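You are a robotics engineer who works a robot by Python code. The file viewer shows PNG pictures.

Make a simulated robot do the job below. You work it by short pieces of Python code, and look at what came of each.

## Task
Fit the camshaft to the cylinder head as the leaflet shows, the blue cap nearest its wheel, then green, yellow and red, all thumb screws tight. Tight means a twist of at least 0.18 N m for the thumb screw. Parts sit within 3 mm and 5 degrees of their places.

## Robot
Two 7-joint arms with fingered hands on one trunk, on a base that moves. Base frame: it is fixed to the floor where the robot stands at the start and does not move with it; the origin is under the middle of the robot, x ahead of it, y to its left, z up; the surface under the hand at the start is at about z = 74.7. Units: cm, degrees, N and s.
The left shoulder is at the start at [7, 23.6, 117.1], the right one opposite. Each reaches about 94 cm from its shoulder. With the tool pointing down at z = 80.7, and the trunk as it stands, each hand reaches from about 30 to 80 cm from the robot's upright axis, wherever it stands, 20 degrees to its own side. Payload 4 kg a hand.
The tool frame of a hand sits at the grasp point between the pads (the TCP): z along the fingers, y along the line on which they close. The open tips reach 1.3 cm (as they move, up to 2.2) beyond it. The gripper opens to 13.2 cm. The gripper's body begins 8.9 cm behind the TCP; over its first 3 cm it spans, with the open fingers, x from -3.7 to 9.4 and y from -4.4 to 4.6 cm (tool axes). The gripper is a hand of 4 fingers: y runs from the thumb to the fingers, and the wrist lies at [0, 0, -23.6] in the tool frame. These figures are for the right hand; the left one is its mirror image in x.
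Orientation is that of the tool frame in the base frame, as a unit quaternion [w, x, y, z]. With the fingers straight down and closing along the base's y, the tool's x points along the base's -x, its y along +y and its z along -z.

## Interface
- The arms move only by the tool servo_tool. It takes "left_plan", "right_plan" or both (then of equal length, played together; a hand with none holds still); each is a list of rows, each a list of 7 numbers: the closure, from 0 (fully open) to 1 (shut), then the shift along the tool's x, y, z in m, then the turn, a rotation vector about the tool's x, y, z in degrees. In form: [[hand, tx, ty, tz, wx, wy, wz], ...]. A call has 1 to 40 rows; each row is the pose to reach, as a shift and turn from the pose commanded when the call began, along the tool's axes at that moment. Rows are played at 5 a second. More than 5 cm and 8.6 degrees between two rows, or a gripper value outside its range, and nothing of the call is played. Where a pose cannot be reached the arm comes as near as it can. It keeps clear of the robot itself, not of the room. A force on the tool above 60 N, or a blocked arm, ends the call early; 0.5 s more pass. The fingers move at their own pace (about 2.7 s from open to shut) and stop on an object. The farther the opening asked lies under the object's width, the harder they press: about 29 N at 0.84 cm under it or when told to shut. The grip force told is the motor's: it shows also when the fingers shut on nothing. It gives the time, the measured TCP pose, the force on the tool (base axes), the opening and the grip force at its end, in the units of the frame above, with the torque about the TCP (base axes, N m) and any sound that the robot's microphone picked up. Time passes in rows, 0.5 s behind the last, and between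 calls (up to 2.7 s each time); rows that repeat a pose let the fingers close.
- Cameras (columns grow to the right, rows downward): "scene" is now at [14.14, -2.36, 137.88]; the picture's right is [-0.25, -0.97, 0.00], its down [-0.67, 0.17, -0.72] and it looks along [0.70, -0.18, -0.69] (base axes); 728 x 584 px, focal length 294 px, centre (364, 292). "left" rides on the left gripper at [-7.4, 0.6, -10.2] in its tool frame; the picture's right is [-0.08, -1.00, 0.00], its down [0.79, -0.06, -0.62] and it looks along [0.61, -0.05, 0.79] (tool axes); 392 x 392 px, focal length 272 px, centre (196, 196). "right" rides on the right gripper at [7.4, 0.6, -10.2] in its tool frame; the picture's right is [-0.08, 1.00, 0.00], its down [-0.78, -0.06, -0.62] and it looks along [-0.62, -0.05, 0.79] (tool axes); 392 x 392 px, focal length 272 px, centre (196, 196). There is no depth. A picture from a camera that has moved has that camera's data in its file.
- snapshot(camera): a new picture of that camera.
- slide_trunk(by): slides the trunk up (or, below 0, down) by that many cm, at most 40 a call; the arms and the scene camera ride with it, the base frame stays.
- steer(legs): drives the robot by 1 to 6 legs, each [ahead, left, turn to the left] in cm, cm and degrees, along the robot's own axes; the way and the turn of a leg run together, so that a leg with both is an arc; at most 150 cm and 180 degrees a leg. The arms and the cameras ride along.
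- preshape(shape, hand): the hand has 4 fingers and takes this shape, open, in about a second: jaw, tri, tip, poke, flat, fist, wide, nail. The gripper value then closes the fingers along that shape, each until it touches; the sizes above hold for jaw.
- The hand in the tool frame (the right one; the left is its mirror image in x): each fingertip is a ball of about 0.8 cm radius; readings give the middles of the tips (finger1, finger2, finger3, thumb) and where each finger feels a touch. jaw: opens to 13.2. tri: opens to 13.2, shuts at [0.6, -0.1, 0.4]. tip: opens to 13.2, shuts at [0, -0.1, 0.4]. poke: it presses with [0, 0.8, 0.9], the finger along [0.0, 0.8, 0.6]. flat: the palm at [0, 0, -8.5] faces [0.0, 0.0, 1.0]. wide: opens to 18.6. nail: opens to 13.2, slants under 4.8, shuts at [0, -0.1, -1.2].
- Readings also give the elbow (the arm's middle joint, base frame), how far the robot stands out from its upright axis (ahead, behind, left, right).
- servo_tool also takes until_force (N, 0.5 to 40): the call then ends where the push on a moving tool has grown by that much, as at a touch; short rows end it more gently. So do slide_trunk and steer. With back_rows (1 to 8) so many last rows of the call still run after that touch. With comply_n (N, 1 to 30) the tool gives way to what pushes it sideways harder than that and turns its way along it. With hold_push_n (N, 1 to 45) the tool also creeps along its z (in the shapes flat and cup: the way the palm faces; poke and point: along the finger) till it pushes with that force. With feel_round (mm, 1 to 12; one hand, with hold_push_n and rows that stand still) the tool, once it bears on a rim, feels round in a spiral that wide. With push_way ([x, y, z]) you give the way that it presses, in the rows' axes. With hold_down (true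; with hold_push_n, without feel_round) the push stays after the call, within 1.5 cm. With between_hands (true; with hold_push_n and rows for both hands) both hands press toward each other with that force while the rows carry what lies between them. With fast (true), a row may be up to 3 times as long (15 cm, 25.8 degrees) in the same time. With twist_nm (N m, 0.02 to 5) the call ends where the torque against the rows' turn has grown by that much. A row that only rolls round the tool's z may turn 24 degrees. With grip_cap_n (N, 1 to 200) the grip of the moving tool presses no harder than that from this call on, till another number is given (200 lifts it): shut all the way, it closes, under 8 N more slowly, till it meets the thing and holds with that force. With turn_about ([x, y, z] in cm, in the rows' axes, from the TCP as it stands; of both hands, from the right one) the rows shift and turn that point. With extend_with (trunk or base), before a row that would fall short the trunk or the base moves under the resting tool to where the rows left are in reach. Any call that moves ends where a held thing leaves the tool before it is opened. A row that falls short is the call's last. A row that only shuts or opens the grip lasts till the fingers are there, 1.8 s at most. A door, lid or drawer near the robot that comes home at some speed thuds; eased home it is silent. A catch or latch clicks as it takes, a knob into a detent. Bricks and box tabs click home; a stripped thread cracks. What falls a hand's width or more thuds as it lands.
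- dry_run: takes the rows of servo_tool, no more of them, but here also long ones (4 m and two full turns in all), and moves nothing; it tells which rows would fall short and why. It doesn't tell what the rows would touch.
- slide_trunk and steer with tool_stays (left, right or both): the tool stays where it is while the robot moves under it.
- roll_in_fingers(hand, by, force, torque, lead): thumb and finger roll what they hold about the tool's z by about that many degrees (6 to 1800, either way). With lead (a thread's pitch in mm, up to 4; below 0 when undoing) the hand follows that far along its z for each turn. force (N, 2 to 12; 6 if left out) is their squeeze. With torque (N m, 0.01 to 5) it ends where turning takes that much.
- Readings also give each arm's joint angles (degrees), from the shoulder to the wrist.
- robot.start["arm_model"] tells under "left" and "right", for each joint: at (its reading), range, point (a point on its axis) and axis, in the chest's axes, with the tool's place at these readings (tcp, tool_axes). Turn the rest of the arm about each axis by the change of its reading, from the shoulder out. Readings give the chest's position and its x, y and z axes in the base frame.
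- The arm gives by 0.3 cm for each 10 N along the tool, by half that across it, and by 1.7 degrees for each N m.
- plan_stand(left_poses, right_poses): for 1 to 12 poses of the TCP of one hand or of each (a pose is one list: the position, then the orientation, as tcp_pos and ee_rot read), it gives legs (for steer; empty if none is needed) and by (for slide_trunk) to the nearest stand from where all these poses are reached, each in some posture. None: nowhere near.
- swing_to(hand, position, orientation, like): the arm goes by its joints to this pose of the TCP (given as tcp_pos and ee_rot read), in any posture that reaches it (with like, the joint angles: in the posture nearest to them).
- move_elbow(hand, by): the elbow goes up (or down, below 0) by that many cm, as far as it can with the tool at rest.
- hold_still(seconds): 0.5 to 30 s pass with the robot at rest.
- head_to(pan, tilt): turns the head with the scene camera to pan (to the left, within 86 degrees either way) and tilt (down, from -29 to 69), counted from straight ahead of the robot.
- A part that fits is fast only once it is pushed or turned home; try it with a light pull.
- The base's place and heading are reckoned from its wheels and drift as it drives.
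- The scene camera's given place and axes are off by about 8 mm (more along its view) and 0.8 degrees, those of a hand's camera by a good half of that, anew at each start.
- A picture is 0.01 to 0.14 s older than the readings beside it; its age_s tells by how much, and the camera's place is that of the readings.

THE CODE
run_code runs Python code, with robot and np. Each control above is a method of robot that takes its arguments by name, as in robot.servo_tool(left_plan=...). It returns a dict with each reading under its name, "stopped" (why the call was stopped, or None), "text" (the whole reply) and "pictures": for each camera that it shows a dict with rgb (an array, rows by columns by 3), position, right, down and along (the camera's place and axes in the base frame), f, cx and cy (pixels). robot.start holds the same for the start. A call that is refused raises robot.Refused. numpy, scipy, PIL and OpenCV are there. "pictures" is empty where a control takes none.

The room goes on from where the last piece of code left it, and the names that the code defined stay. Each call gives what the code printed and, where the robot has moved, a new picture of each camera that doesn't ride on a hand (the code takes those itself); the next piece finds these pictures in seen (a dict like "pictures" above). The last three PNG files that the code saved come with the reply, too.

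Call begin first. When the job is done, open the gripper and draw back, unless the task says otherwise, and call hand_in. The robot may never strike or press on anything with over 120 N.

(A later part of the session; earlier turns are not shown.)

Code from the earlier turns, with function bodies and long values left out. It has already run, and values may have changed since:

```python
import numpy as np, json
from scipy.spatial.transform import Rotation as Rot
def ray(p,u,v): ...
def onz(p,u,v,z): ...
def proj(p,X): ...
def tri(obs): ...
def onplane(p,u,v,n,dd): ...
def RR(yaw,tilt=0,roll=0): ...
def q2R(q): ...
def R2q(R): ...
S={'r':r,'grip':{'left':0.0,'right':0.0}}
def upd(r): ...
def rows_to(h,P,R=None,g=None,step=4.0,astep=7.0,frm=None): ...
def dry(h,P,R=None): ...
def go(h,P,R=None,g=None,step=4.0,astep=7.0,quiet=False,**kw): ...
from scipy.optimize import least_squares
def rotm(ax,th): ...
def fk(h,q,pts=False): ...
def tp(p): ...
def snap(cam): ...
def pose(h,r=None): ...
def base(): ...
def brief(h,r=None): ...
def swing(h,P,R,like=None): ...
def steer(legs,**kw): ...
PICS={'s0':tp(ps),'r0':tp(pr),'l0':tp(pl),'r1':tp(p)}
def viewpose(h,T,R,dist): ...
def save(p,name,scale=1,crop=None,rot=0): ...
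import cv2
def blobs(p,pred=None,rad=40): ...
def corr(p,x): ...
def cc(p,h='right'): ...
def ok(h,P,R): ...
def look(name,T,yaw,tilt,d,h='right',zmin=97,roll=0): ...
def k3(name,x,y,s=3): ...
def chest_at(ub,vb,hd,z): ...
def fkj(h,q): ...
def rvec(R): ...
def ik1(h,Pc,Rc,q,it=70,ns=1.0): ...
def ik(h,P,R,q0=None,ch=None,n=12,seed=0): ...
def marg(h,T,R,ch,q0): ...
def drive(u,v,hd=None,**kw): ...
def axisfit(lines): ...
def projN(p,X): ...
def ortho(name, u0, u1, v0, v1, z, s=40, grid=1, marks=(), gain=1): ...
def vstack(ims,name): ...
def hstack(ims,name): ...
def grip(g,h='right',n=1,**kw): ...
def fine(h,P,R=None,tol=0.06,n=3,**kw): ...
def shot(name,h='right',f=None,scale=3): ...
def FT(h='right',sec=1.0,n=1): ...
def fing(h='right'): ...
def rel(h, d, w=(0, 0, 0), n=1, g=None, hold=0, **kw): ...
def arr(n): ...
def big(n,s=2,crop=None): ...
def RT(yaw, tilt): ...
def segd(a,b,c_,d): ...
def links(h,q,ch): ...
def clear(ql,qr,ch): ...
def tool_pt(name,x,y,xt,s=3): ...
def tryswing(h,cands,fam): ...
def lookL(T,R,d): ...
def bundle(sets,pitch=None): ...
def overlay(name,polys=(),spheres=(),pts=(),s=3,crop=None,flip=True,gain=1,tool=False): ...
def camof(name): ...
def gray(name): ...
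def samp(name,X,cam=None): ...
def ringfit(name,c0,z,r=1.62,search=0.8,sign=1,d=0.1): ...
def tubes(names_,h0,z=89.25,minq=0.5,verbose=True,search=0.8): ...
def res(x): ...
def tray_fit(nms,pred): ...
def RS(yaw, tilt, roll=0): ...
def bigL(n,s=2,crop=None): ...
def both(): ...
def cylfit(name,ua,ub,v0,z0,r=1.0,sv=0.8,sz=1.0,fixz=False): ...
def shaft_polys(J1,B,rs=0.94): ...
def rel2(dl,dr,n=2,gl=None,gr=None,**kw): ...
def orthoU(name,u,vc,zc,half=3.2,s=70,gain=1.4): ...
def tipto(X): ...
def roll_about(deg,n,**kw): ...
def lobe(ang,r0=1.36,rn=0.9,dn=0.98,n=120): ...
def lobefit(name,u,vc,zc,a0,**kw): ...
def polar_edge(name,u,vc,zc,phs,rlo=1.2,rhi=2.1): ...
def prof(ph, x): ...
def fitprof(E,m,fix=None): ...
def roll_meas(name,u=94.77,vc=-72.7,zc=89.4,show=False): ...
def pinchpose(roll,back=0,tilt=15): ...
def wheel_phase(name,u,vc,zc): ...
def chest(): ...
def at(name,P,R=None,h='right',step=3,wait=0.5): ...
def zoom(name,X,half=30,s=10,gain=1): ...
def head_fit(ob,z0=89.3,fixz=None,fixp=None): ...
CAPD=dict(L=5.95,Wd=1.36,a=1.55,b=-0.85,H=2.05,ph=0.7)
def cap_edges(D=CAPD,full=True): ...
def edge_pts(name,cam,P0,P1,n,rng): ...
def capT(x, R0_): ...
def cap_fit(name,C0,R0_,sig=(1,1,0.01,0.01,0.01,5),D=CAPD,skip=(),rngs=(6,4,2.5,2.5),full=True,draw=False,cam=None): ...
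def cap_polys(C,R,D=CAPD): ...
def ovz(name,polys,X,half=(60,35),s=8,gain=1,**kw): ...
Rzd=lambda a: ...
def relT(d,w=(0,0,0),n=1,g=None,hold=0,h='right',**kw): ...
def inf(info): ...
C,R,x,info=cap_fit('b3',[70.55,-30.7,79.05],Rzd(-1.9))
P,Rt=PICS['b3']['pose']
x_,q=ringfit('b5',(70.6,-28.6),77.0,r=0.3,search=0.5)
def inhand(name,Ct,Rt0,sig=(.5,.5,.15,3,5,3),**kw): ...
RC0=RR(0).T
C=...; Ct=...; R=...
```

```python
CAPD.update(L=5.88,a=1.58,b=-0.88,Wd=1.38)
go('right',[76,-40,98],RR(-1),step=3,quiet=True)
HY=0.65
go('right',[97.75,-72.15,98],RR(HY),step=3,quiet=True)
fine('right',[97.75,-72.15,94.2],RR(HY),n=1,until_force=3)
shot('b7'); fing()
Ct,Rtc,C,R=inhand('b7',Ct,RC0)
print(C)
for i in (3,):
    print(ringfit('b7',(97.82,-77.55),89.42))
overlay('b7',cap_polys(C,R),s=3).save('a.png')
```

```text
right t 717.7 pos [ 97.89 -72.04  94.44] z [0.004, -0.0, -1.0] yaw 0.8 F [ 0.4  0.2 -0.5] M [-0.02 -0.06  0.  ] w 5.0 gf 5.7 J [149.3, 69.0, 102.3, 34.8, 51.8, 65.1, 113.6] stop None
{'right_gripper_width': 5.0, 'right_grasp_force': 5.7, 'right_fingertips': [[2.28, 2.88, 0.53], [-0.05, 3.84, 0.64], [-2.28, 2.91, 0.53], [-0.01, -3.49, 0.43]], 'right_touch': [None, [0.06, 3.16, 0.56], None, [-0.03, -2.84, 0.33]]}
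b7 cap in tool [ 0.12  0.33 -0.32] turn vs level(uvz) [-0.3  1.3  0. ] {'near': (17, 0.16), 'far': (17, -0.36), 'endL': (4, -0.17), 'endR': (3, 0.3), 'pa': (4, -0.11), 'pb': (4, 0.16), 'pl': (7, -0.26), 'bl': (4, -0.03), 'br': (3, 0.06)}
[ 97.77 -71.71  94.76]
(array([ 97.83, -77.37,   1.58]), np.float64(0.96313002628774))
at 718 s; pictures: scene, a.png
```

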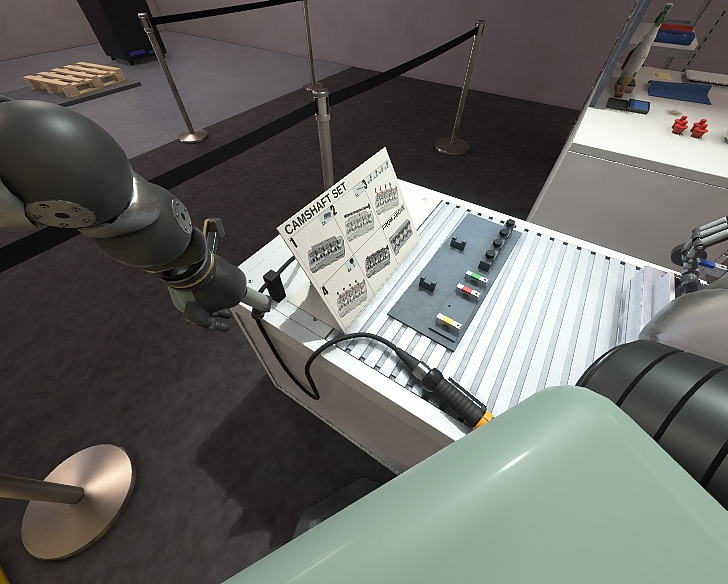

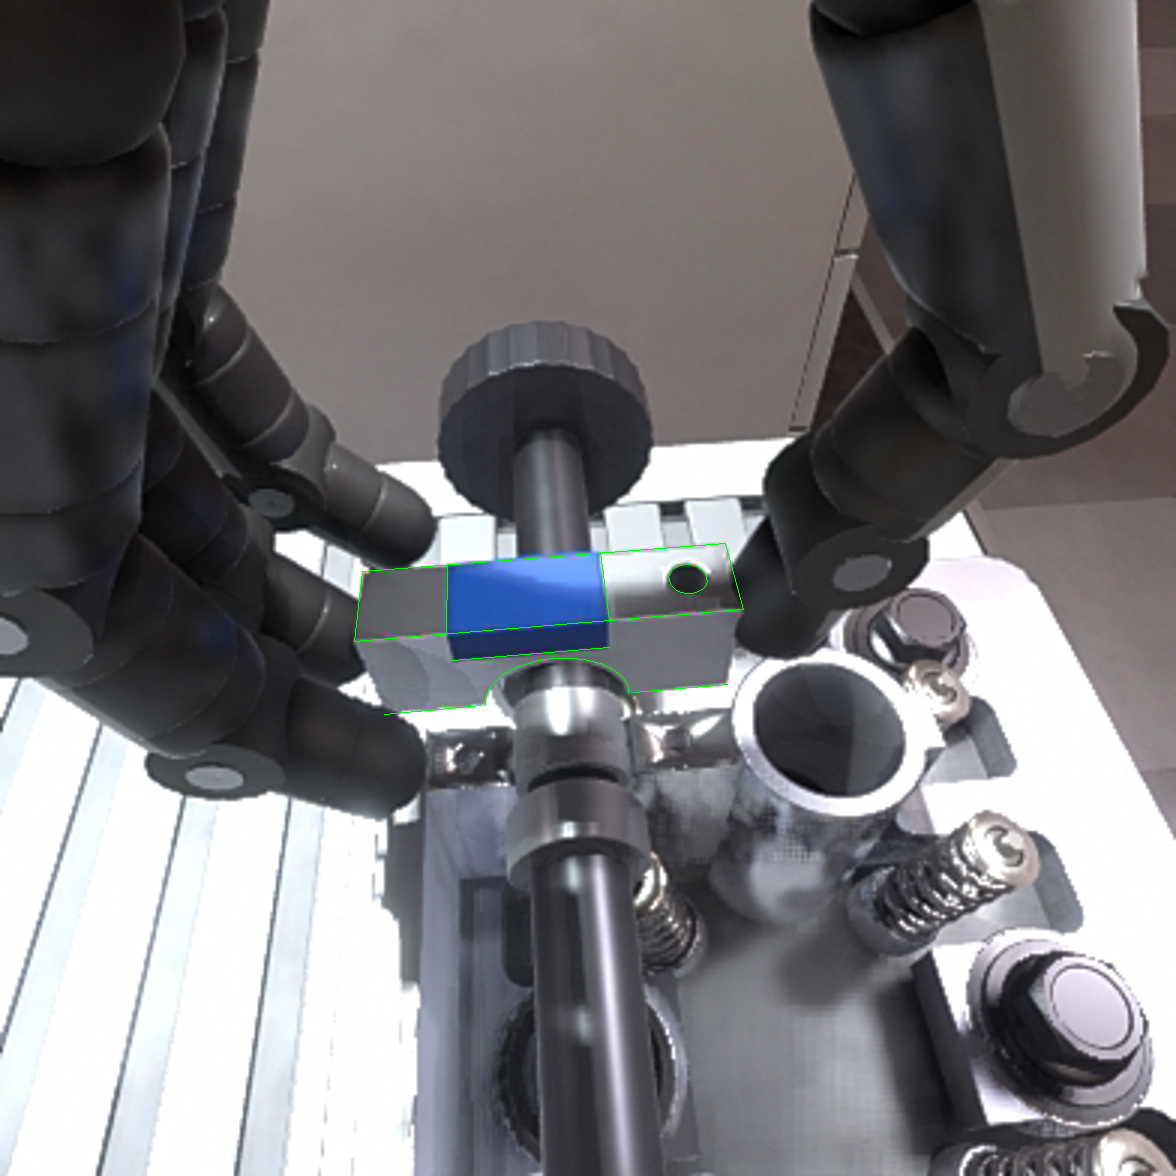

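```python
HZ=89.42
def capcheck(name,i,tube0,draw=True,Ct0=None):
    global Ct,Rtc
    shot(name); Ct,Rtc,C,R=inhand(name,Ct if Ct0 is None else Ct0,RC0)
    t,q=ringfit(name,tube0,HZ,search=0.4); ev=Rzd(HY)[:,1]
    Sd=np.r_[t[:2],HZ]+5.42*ev
    dow=C+R@np.array([0,2.18,-2.1-0.4]); hol=C+R@np.array([0,-2.18,-2.1])
    e1=Sd+2.18*ev-dow; e2=Sd-2.18*ev-hol
    print('tube',t,round(q,2),'| to go: dowel',e1[:2].round(2),'hole',e2[:2].round(2),'bottom gap %.2f %.2f'%((C+R@np.array([0,2.18,-2.1]))[2]-HZ,hol[2]-HZ),'cap rot',Rot.from_matrix(R).as_rotvec(degrees=True).round(1))
    if draw:
        th=np.linspace(0,2*np.pi,25); cir=lambda c,r_:[c+r_*np.array([np.cos(a),np.sin(a),0]) for a in th]
        ovz(name,cap_polys(C,R)+[cir(Sd+2.18*ev,.3),cir(Sd-2.18*ev,.3),cir(np.r_[t[:2],HZ],1.58)],C-[0,1.2,1.7],(120,65),5).save(name+'.png')
    return e1,e2,C,R
rel('right',[0.04,-0.24,0],n=1,hold=1)
rel('right',[0,0,-2.0],n=5,hold=1,until_force=2)
e1,e2,C,R=capcheck('b8',3,(97.83,-77.4)); print(FT())
```

```text
right t 718.2 pos [ 97.61 -72.32  94.34] z [0.004, -0.0, -1.0] yaw 0.8 F [-0.1  0.1 -0.6] M [-0.01 -0.03 -0.01] w 5.0 gf 5.3 J [149.8, 69.3, 101.8, 34.7, 51.8, 65.2, 113.3] stop None
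right t 719.6 pos [ 97.89 -72.17  92.21] z [0.002, -0.0, -1.0] yaw 0.8 F [-0.7  0.7 -0.7] M [-0.01 -0.05  0.04] w 5.0 gf 6.5 J [146.0, 70.6, 104.5, 34.7, 50.4, 63.2, 112.3] stop None
b8 cap in tool [ 0.45  0.51 -0.62] turn vs level(uvz) [-0.1  2.1 -0.1] {'near': (17, -0.1), 'far': (16, 0.08), 'endL': (4, 0.15), 'endR': (1, -1.6), 'pa': (1, 0.53), 'pl': (7, -0.03), 'bl': (2, 0.05), 'br': (3, -0.3)}
tube [ 97.64 -77.48   1.58] 0.67 | to go: dowel [ 0.24 -0.38] hole [ 0.21 -0.38] bottom gap 1.31 1.32 cap rot [-0.2  2.   0.8]
(array([-0.02,  0.26, -0.28]), array([0.05, 0.01, 0.01]))
at 721 s; pictures: scene, b8.png
```

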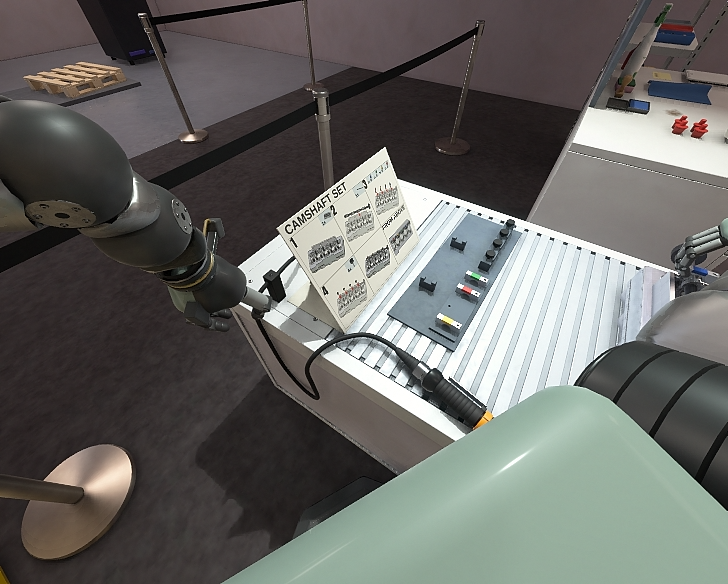

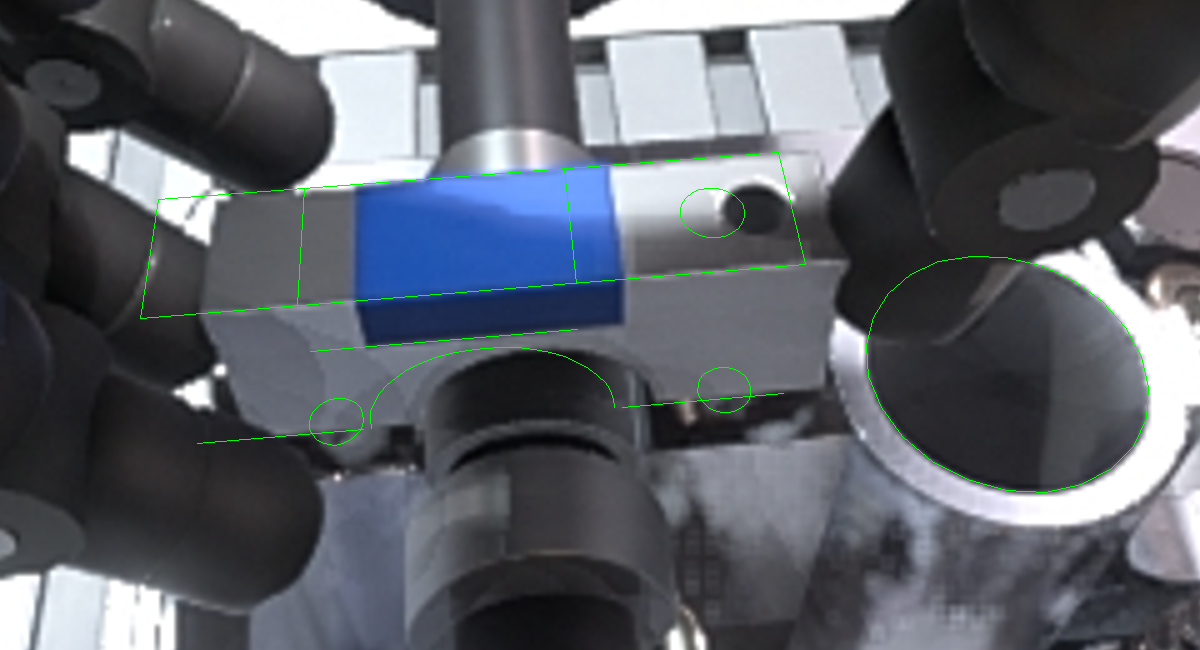

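```python
HUE={'y':(17,35),'b':(100,125),'g':(50,80)}
def patch_cen(name,col,X,rad=45):
    p=PICS[name]; hsv=cv2.cvtColor(np.asarray(p['rgb']).astype(np.uint8),cv2.COLOR_RGB2HSV).astype(int); H,Sa,Va=hsv[...,0],hsv[...,1],hsv[...,2]
    m=((H<8)|(H>172)) if col=='r' else (H>HUE[col][0])&(H<HUE[col][1])
    mm=(m&(Sa>85)&(Va>40)).astype(np.uint8); k,lab,st,ce=cv2.connectedComponentsWithStats(mm); uv=proj(camof(name),X)
    c=[i for i in range(1,k) if st[i,4]>100 and np.linalg.norm(ce[i]-uv)<rad]; i=max(c,key=lambda i:st[i,4]); return ce[i]+.5,st[i,4]
def cap_init(name,col,C,R):
    # shift the guess in its own x,y so that the patch's centroid matches
    cam=camof(name); uv,_=patch_cen(name,col,C); a,b_=CAPD['a'],CAPD['b']; w=CAPD['Wd']/2
    def cen(C):
        poly=np.array([proj(cam,C+R@np.array(p)) for p in [(w,a,0),(w,b_,0),(-w,b_,0),(-w,b_,-.7),(-w,a,-.7),(-w,a,0)]],np.float32); M=cv2.moments(poly); return np.array([M['m10'],M['m01']])/M['m00']
    o=least_squares(lambda x:cen(C+R@np.r_[x,0])-uv,[0,0],diff_step=None,x_scale=1,method='trf',jac=lambda x:np.array([(cen(C+R@np.r_[x+d,0])-cen(C+R@np.r_[x,0]))/.05 for d in np.eye(2)*.05]).T)
    return C+R@np.r_[o.x,0]
COL='b'
def inhand(name,Ct,Rt0,sig=(.5,.5,.06,2,4,3),**kw):
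    P,Rt=PICS[name]['pose']; C0=cap_init(name,COL,P+Rt@np.array([0,0,CZ]),Rt@Rt0)
    C,R,x,info=cap_fit(name,C0,Rt@Rt0,sig=sig,rngs=(4,3,2.5),**kw)
    Ct2=Rt.T@(C-P); Rt2=Rt.T@R
    print(name,'cap in tool',Ct2.round(2),'turn',Rot.from_matrix(RR(0)@Rt2).as_rotvec(degrees=True).round(1),'worst edge',max(abs(v[1]) for v in info.values()),len(info))
    return Ct2,Rt2,C,R
CZ=-0.30
for nm in ['b2','b3','b4','b5','b6','b7','b8']: inhand(nm,None,RC0)
for k in range(6):
    upd(robot.hold_still(seconds=0.5)); shot('b9'); inhand('b9',None,RC0); r=S['r']; print(r['time'],r['right_grasp_force'],r['right_gripper_width'],r['right_fingertips'])
```

```text
b2 cap in tool [-0.02  0.1  -0.28] turn [0.5 0.7 0.1] worst edge 0.37 9
b3 cap in tool [-0.06  0.09 -0.37] turn [0.1 0.8 0.2] worst edge 0.38 9
b4 cap in tool [ 0.04  0.22 -0.29] turn [0.  1.6 0.1] worst edge 0.26 9
b5 cap in tool [-0.03  0.09 -0.39] turn [0.  2.2 0.3] worst edge 0.39 9
b6 cap in tool [-0.11  0.04 -0.38] turn [-0.4  2.4 -0.4] worst edge 0.48 9
b7 cap in tool [ 0.09  0.33 -0.28] turn [0.2 1.1 0. ] worst edge 0.51 9
b8 cap in tool [ 0.27  0.06 -0.38] turn [-0.5  2.3 -0.1] worst edge 0.41 9
b9 cap in tool [ 0.27  0.05 -0.38] turn [-0.5  2.5 -0. ] worst edge 0.43 9
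721.1 5.5 5.0 [[2.28, 2.88, 0.53], [-0.05, 3.84, 0.64], [-2.28, 2.91, 0.53], [-0.01, -3.49, 0.43]]
b9 cap in tool [ 0.26  0.06 -0.38] turn [-0.5  2.5 -0. ] worst edge 0.41 9
721.6 5.6 5.0 [[2.28, 2.88, 0.53], [-0.05, 3.84, 0.64], [-2.28, 2.91, 0.53], [-0.01, -3.49, 0.43]]
b9 cap in tool [ 0.27  0.06 -0.38] turn [-0.5  2.4 -0. ] worst edge 0.43 9
722.1 5.3 5.0 [[2.28, 2.88, 0.53], [-0.05, 3.84, 0.64], [-2.28, 2.91, 0.53], [-0.01, -3.49, 0.43]]
b9 cap in tool [ 0.26  0.05 -0.38] turn [-0.5  2.5 -0. ] worst edge 0.36 9
722.6 5.2 5.0 [[2.28, 2.88, 0.53], [-0.05, 3.84, 0.64], [-2.28, 2.91, 0.53], [-0.01, -3.49, 0.43]]
b9 cap in tool [ 0.27  0.05 -0.38] turn [-0.5  2.4 -0. ] worst edge 0.43 9
723.2 5.2 5.0 [[2.28, 2.88, 0.53], [-0.05, 3.84, 0.64], [-2.28, 2.91, 0.53], [-0.01, -3.49, 0.43]]
b9 cap in tool [ 0.27  0.05 -0.38] turn [-0.5  2.4 -0. ] worst edge 0.42 9
723.7 6.1 5.0 [[2.28, 2.88, 0.53], [-0.05, 3.84, 0.64], [-2.28, 2.91, 0.53], [-0.01, -3.49, 0.43]]
at 724 s; pictures: scene
```

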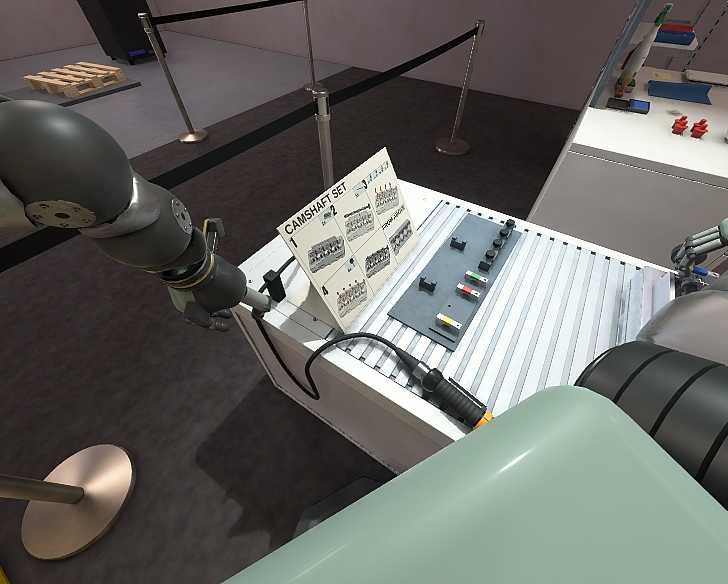

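```python
rows=[];rots=[]
for nm,p in PICS.items():
    if 'pose' in p and p.get('hand')=='right':
        c=cc(p,'right'); P,Rt=p['pose']; rows.append(Rt.T@(c['position']-P)); rots.append(Rt.T@np.array([c['right'],c['down'],c['along']]).T)
rows=np.array(rows); print(len(rows),rows.mean(0),rows.std(0))
CT=np.median(rows,0); CT=rows.mean(0); CRm=Rot.from_matrix(np.array(rots)); CR=CRm.mean().as_matrix()
print((CRm*CRm.mean().inv()).as_rotvec(degrees=True).std(0))
_shot0=shot
def fixpose(p):
    if 'pose0' in p or p.get('hand')!='right': return
    c=cc(p,'right'); P,Rt=p['pose']; p['pose0']=(P,Rt)
    R2=np.array([c['right'],c['down'],c['along']]).T@CR.T
    Rm=Rot.from_matrix([Rt,R2]).mean().as_matrix()
    Pm=0.5*(P+c['position']-Rm@CT); p['pose']=(Pm,Rm)
    A=Rm@CR; c=dict(c); c.update(position=Pm+Rm@CT,right=A[:,0],down=A[:,1],along=A[:,2]); p['cam']=c
_cc0=cc
def cc(p,h='right'): return p['cam'] if 'cam' in p else _cc0(p,h)
def shot(name,h='right',f=None,scale=3):
    p=_shot0(name,h,f,scale); fixpose(p); return p
for nm in ['p1','p2','p3','p4','p5','q1','q2','q3','q4']+['b%d'%i for i in range(10)]: fixpose(PICS[nm])
for nm in ['b2','b3','b4','b5','b6','b7','b8']: inhand(nm,None,RC0)
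ob=tubes(['p1','p2','p3','p4','p5'],(67.15,-72.46,0.65),z=HZ); hx=head_fit(ob); hx=head_fit(ob,fixp=10.2)
for nm in ['b7','b8']: print(nm,PICS[nm]['pose'][0],ringfit(nm,(97.8,-77.5),HZ))
```

```text
84 [  7.88   0.18 -10.41] [0.09 0.1  0.08]
[0.07 0.08 0.07]
b2 cap in tool [-0.02  0.02 -0.29] turn [0.5 0.8 0.1] worst edge 0.38 9
b3 cap in tool [-0.02  0.14 -0.32] turn [0.1 0.9 0.3] worst edge 0.29 9
b4 cap in tool [-0.02  0.18 -0.29] turn [-0.1  1.7  0.3] worst edge 0.25 9
b5 cap in tool [-0.03  0.19 -0.32] turn [0.  2.2 0.4] worst edge 0.38 9
b6 cap in tool [-0.02  0.18 -0.3 ] turn [-0.5  2.4 -0.4] worst edge 0.82 9
b7 cap in tool [-0.02  0.18 -0.31] turn [0.3 1.1 0. ] worst edge 0.41 9
b8 cap in tool [-0.    0.19 -0.34] turn [-0.5  2.2 -0. ] worst edge 0.41 9
p1 2 [ 87.44 -77.6    1.55] 0.95
p1 3 [ 97.65 -77.51   1.54] 0.93
p2 3 [ 97.87 -77.47   1.57] 0.97
p3 2 [ 87.7  -77.75   1.57] 0.97
p3 3 [ 98.01 -77.64   1.58] 0.92
p4 1 [ 77.36 -77.83   1.57] 0.96
p4 2 [ 87.56 -77.74   1.57] 0.9
p4 3 [ 97.81 -77.62   1.57] 0.78
p5 0 [ 67.15 -77.96   1.58] 0.95
p5 1 [ 77.39 -77.84   1.58] 0.89
p5 2 [ 87.64 -77.72   1.56] 0.78
p5 3 [ 97.93 -77.62   1.55] 0.65
tube0 [67.147, -77.977, 0.749, 89.389, 10.242] rms 0.6160484736521397
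tube0 [67.19, -77.975, 0.773, 89.424, 10.203] rms 0.6566091625913651
b7 [ 97.85 -71.96  94.42] (array([ 97.9 , -77.45,   1.58]), np.float64(0.9630862757932357))
b8 [ 97.76 -72.23  92.23] (array([ 97.77, -77.4 ,   1.58]), np.float64(0.6684239963454589))
at 724 s; pictures: none, as the robot has not moved
```

```python
HY=0.72
e1,e2,C,R=capcheck('b9',3,(97.8,-77.45))
```

```text
b9 cap in tool [-0.    0.19 -0.34] turn [-0.5  2.2 -0. ] worst edge 0.44 9
tube [ 97.76 -77.4    1.58] 0.67 | to go: dowel [0.05 0.1 ] hole [0.03 0.1 ] bottom gap 0.99 1.03 cap rot [-0.5  2.1  0.8]
at 724 s; pictures: b9.png
```

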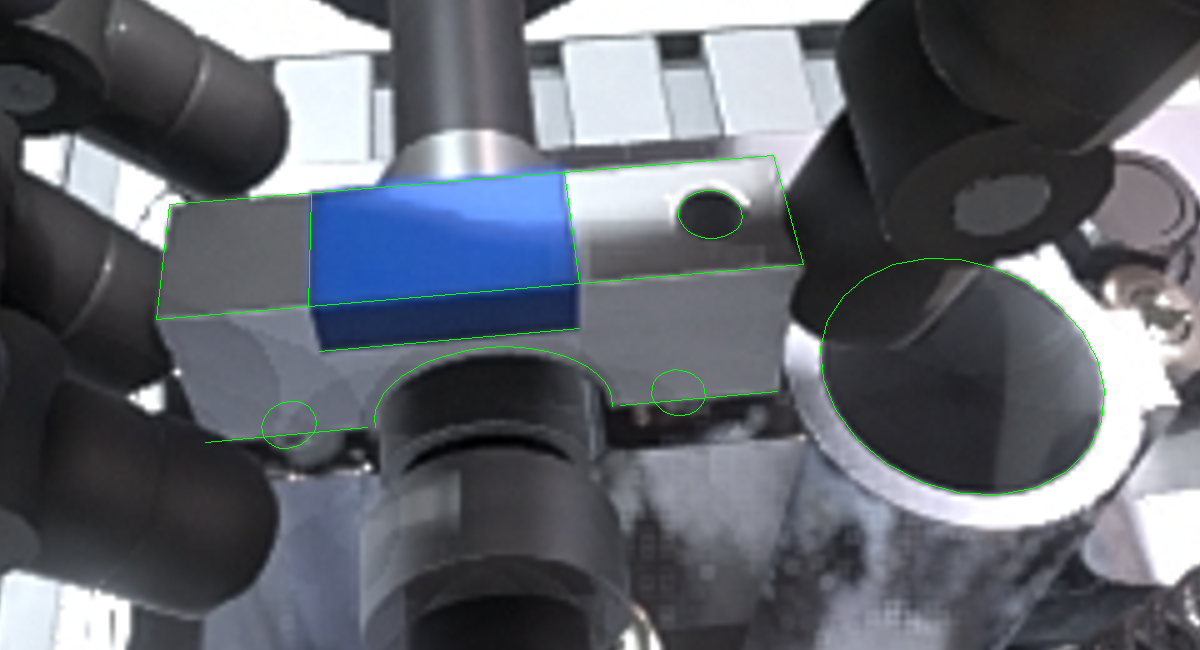

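```python
rel('right',[0.0,0.08,0],w=(0.3,-1.5,0),n=1,hold=1)
r=rel('right',[0,0,-1.15],n=8,hold=1,until_force=2.0)
print(r['text'][:400]); print(FT())
e1,e2,C,R=capcheck('b10',3,(97.8,-77.45)); fing()
```

```text
right t 724.2 pos [ 97.74 -72.12  92.24] z [0.027, 0.005, -1.0] yaw 1.0 F [ 0.4  0.4 -0.5] M [ 0.02  0.03 -0.01] w 5.0 gf 5.6 J [145.5, 68.8, 101.8, 37.9, 52.4, 58.5, 113.1] stop None
right t 726.4 pos [ 97.56 -72.17  91.44] z [0.027, 0.007, -1.0] yaw 1.0 F [-0.7 -0.   0.2] M [0.03 0.02 0.02] w 5.0 gf 5.6 J [144.1, 69.2, 102.9, 38.2, 51.9, 57.7, 112.6] stop stopped in row 9 (right hand): the force on the tool changed by as much as was asked; the commanded pose now lies on the row's line, as far along as the tool got
time: 726.4
left_tcp_pos: [31.51, 4.48, 98.57]
left_ee_rot: [0.122, -0.404, 0.905, 0.054]
left_wrist_force: [0.1, 0.1, -0.2]
left_moment: [-0.04, -0.03, 0.0]
left_gripper_width: 3.37
left_grasp_force: 0.0
left_shape: jaw
left_fingertips: [[-2.31, 2.38, 0.53], [-0.03, 2.42, 0.51], [2.27, 2.4, 0.51], [0.01, -2.61, 0.35]]
left_joint angles: [124.2, 20.8, -107.3, 120.8, -64.8, 10.2, -105.7]
left_elbow
(array([-0.5 , -0.23,  0.14]), array([ 0.05, -0.01,  0.03]))
b10 cap in tool [-0.02  0.18 -0.33] turn [0.2 1.8 0.3] worst edge 1.16 9
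tube [ 97.68 -77.5    1.55] 0.59 | to go: dowel [ 0.  -0.1] hole [-0.04 -0.1 ] bottom gap 0.28 0.24 cap rot [0.5 0.3 1.2]
{'right_gripper_width': 5.0, 'right_grasp_force': 6.0, 'right_fingertips': [[2.28, 2.88, 0.53], [-0.05, 3.84, 0.64], [-2.28, 2.91, 0.53], [-0.01, -3.49, 0.43]], 'right_touch': [None, [0.01, 3.16, 0.57], None, [-0.01, -2.94, 0.43]]}
at 727 s; pictures: scene, b10.png
```

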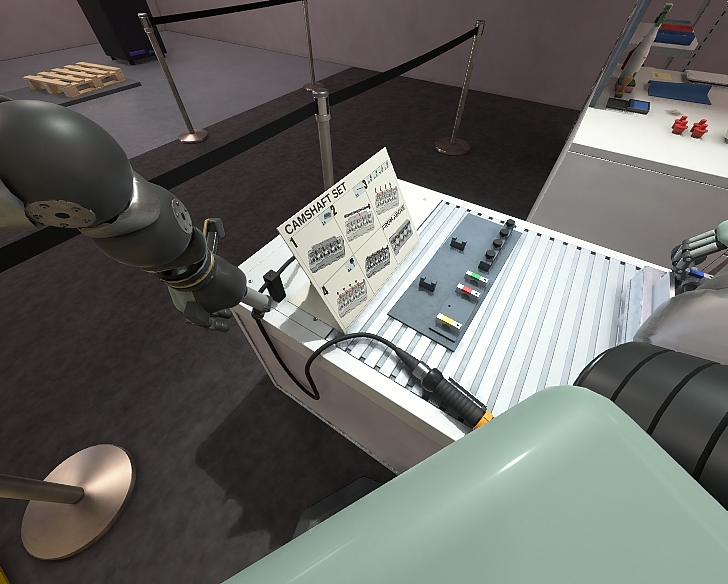

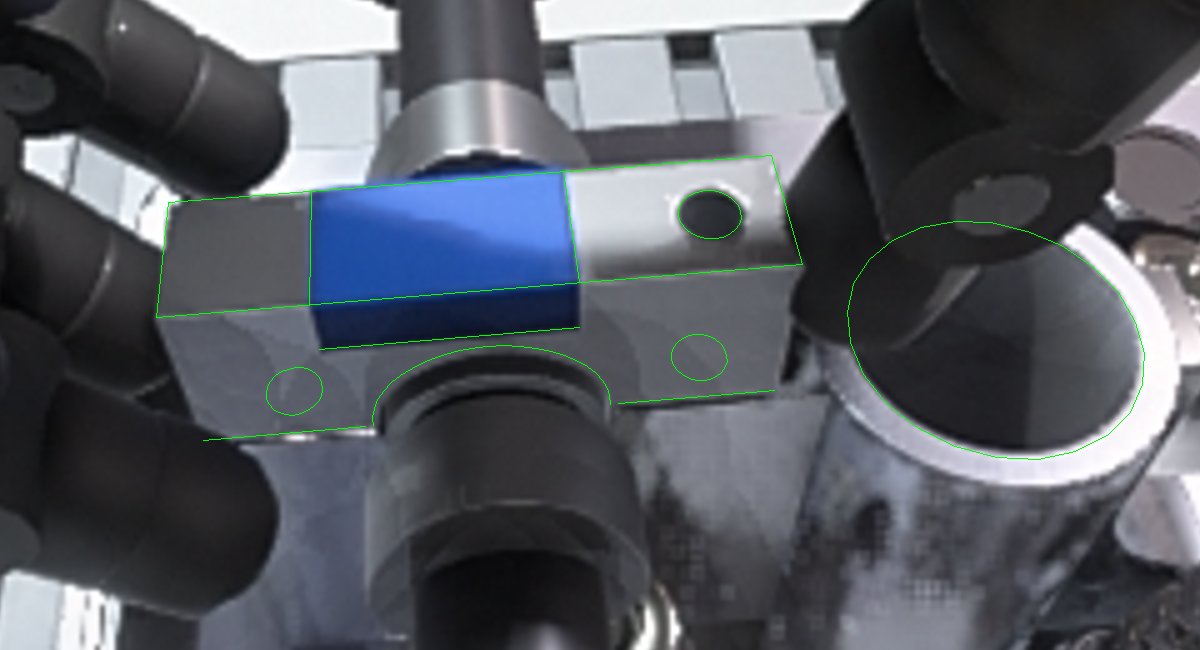

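```python
for k in range(2):
    rel('right',[0,0,-0.1],n=1,hold=2); print(FT())
e1,e2,C,R=capcheck('b11',3,(97.75,-77.45)); fing()
hstack([big(n,4,(120,160,330,300)) for n in ['b10','b11']],'a.png')
```

```text
right t 728.1 pos [ 97.57 -72.16  91.39] z [0.027, 0.007, -1.0] yaw 1.0 F [-1.2 -1.1  1.9] M [0.06 0.02 0.02] w 5.0 gf 5.8 J [143.9, 69.3, 103.2, 38.1, 51.7, 57.8, 112.5] stop None
(array([-1.04, -1.81,  2.2 ]), array([0.  , 0.01, 0.  ]))
right t 729.8 pos [ 97.62 -72.13  91.4 ] z [0.027, 0.007, -1.0] yaw 1.0 F [-0.6 -1.5  2.6] M [ 0.04 -0.02  0.02] w 5.0 gf 5.4 J [143.9, 69.1, 103.0, 38.3, 51.8, 57.5, 112.5] stop None
(array([ 0.01, -1.63,  3.01]), array([ 0.06,  0.02, -0.01]))
b11 cap in tool [ 0.01  0.17 -0.41] turn [-0.2  2.4 -0.2] worst edge 0.94 9
tube [ 97.63 -77.45   1.54] 0.58 | to go: dowel [ 0.03 -0.05] hole [ 0.03 -0.05] bottom gap 0.23 0.22 cap rot [0.1 0.9 0.7]
{'right_gripper_width': 5.0, 'right_grasp_force': 5.6, 'right_fingertips': [[2.28, 2.88, 0.53], [-0.05, 3.84, 0.64], [-2.28, 2.91, 0.53], [-0.01, -3.49, 0.43]], 'right_touch': [None, [-0.07, 3.18, 0.54], None, [0.02, -2.84, 0.36]]}
at 731 s; pictures: scene, b11.png, a.png
```

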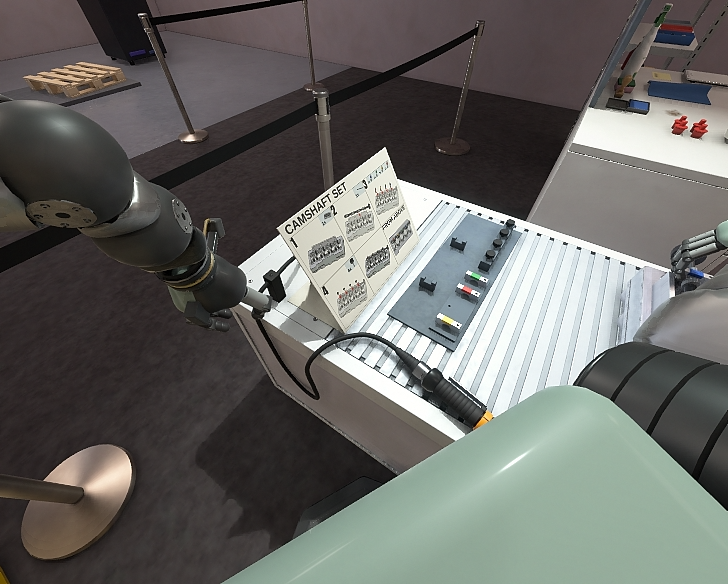

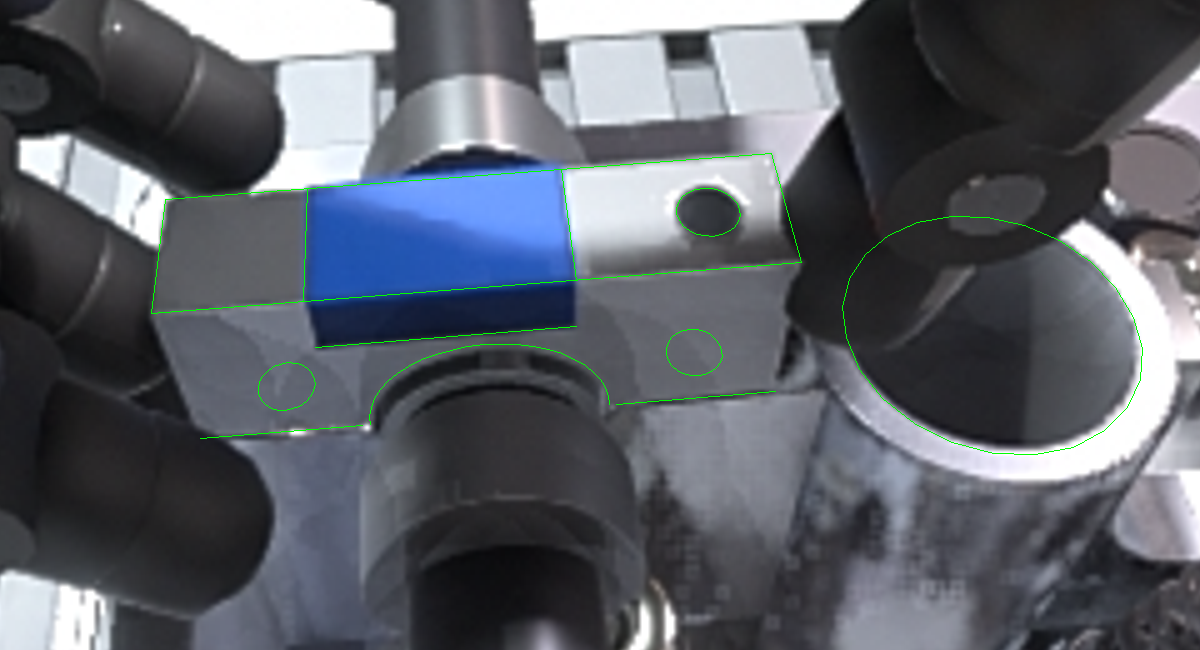

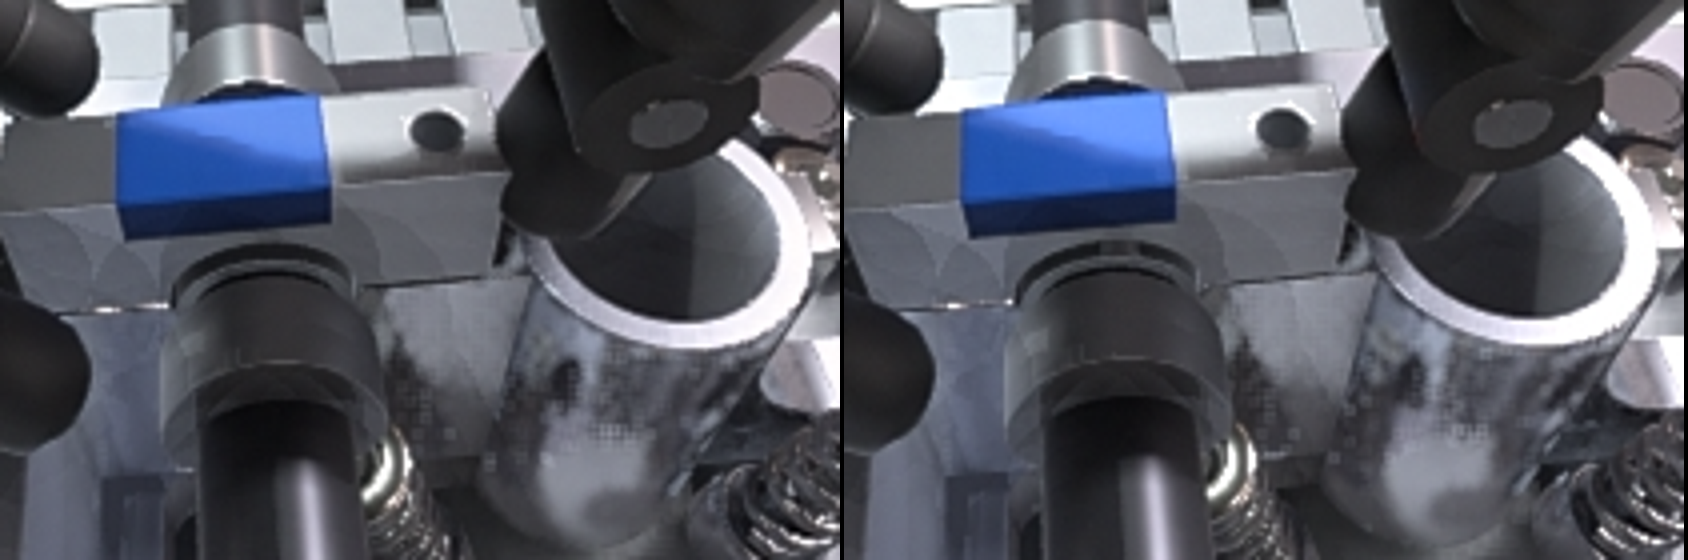

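```python
rel('right',[0,0,0.08],n=1,hold=1)
grip(0.44,n=3); print(FT()); shot('b12')
rel('right',[0,0,4],n=4,hold=1,until_force=3); shot('b13')
at('b14',[88.5,-72.5,94.5]); at('b15',[94,-75,95.5],RR(35))
def seated(names_,i,col):
    global COL; COL=col; out=[]
    for nm in names_:
        t0=hx[:2]+10.22*i*Rzd(HY)[:2,0]
        t,q=ringfit(nm,t0,HZ,search=0.4); Sd=np.r_[t[:2],HZ]+5.42*Rzd(HY)[:,1]
        C0=cap_init(nm,col,Sd+[0,0,2.1],Rzd(HY))
        C,R,x,info=cap_fit(nm,C0,Rzd(HY),sig=(1,1,.001,.001,.001,6),rngs=(4,3,2.5))
        print(nm,'tube',t,round(q,2),'cap-saddle (z fixed)',(C-Sd).round(2),'yaw %.1f'%x[5],'worst',max(abs(v[1]) for v in info.values()))
        C2,R2,x,info=cap_fit(nm,C,R,sig=(1,1,1,4,4,6),rngs=(3,2.5))
        print('      free',(C2-Sd).round(2),x[3:].round(1))
        out.append(ovz(nm,cap_polys(C,R),C-[0,1,1.0],(90,50),6))
    return out
ims=seated(['b12','b13','b14','b15'],3,'b')
vstack([hstack(ims[:2],None),hstack(ims[2:],None)],None).resize((1626,906)).save('a.png')
```

```text
right t 731.3 pos [ 97.62 -72.13  91.4 ] z [0.027, 0.007, -1.0] yaw 1.0 F [ 0.1 -2.3  2.1] M [0.04 0.02 0.01] w 5.0 gf 5.5 J [143.9, 69.1, 103.0, 38.3, 51.8, 57.4, 112.5] stop None
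(array([ 0.08, -0.09,  0.2 ]), array([-0.02, -0.01, -0.01]))
right t 736.4 pos [ 97.72 -72.09  95.23] z [0.025, 0.007, -1.0] yaw 0.9 F [ 0.3 -0.1  0.5] M [-0.01 -0.02  0.01] w 7.53 gf 0.1 J [151.2, 66.6, 98.7, 38.4, 52.3, 62.0, 112.9] stop None
b14 [ 88.33 -72.7   94.47] [138.7, 51.3, 86.3, 71.2, 62.3, 38.0, 107.5]
b15 [ 94.06 -74.9   95.52] [151.0, 67.3, 85.9, 38.1, 69.2, 54.3, 88.5]
b12 tube [ 97.66 -77.4    1.58] 0.62 cap-saddle (z fixed) [0.12 0.02 2.1 ] yaw -0.1 worst 1.17
      free [-0.06  0.01  2.32] [0.8 0.8 0.7]
b13 tube [ 97.81 -77.41   1.57] 0.97 cap-saddle (z fixed) [0.1  0.01 2.1 ] yaw 0.0 worst 1.56
      free [-0.11 -0.01  2.47] [-1.3  2.  -0.9]
b14 tube [ 97.75 -77.57   1.57] 0.92 cap-saddle (z fixed) [0.17 0.06 2.1 ] yaw -0.3 worst 1.59
      free [-0.39  0.05  2.54] [ 1. -0.  1.]
b15 tube [ 97.79 -77.54   1.57] 0.97 cap-saddle (z fixed) [0.12 0.11 2.1 ] yaw 0.1 worst 1.53
      free [-0.28 -0.2   2.69] [-1.6  0.7 -1.7]
at 740 s; pictures: scene, a.png
```

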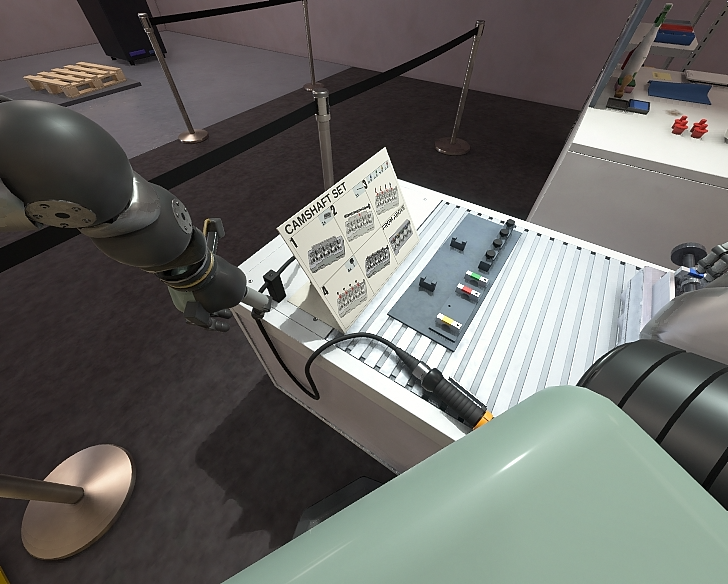

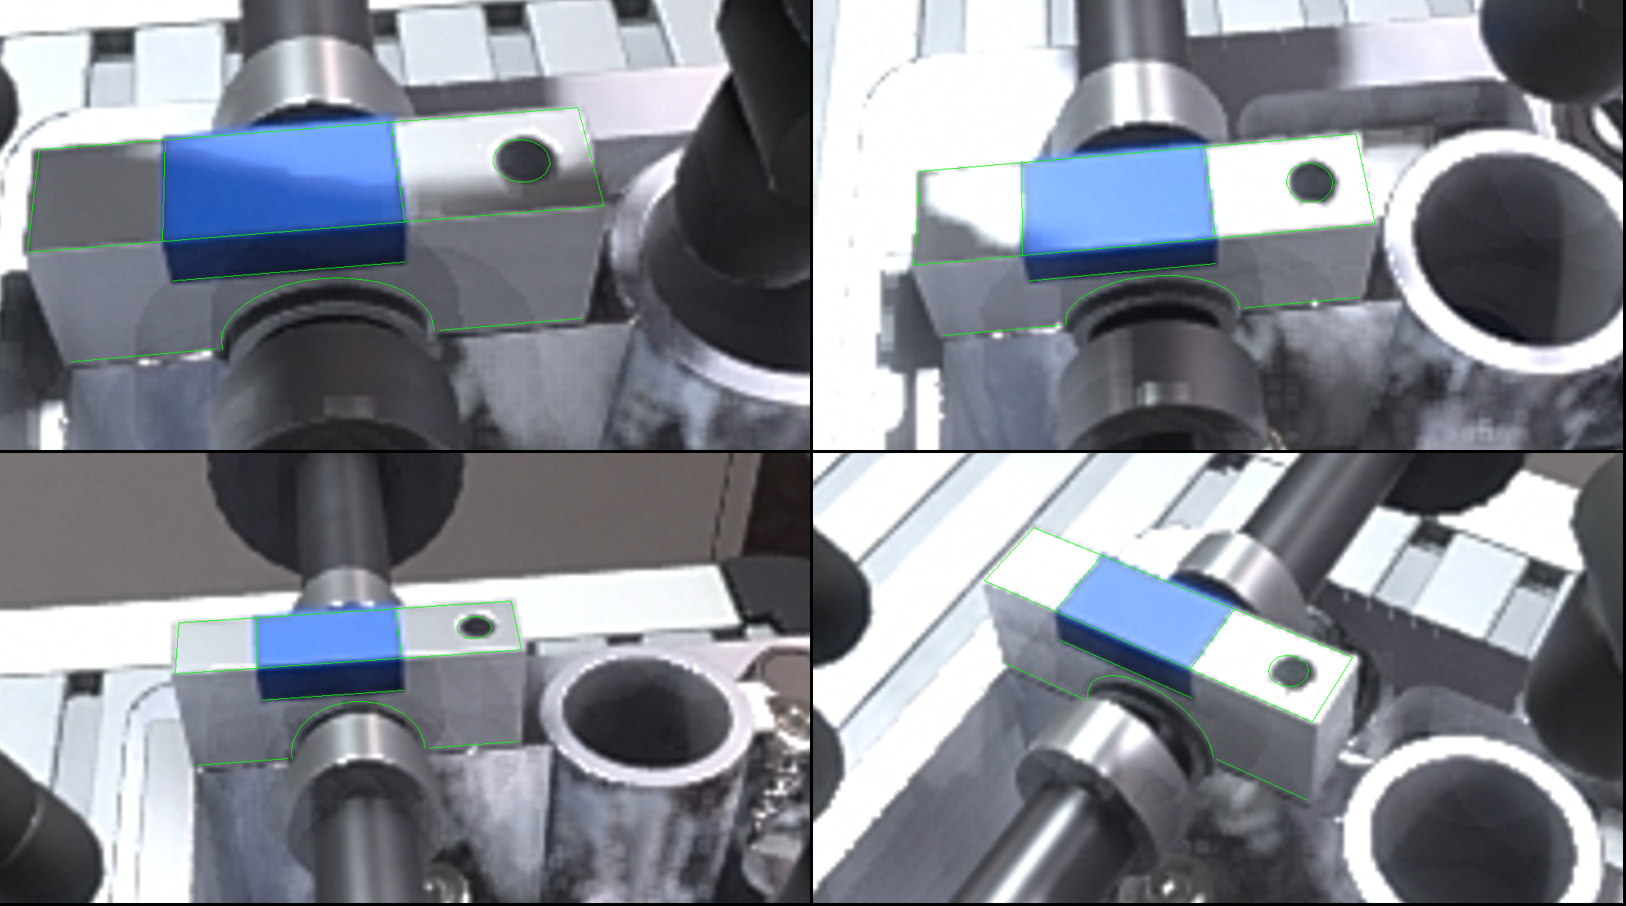

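```python
vstack([zoom('b14',(97.7,-72.6,90.2),(60,32),12),zoom('b15',(97.7,-72.6,90.2),(60,40),12)],'a.png')
```

```text
at 740 s; pictures: a.png
```

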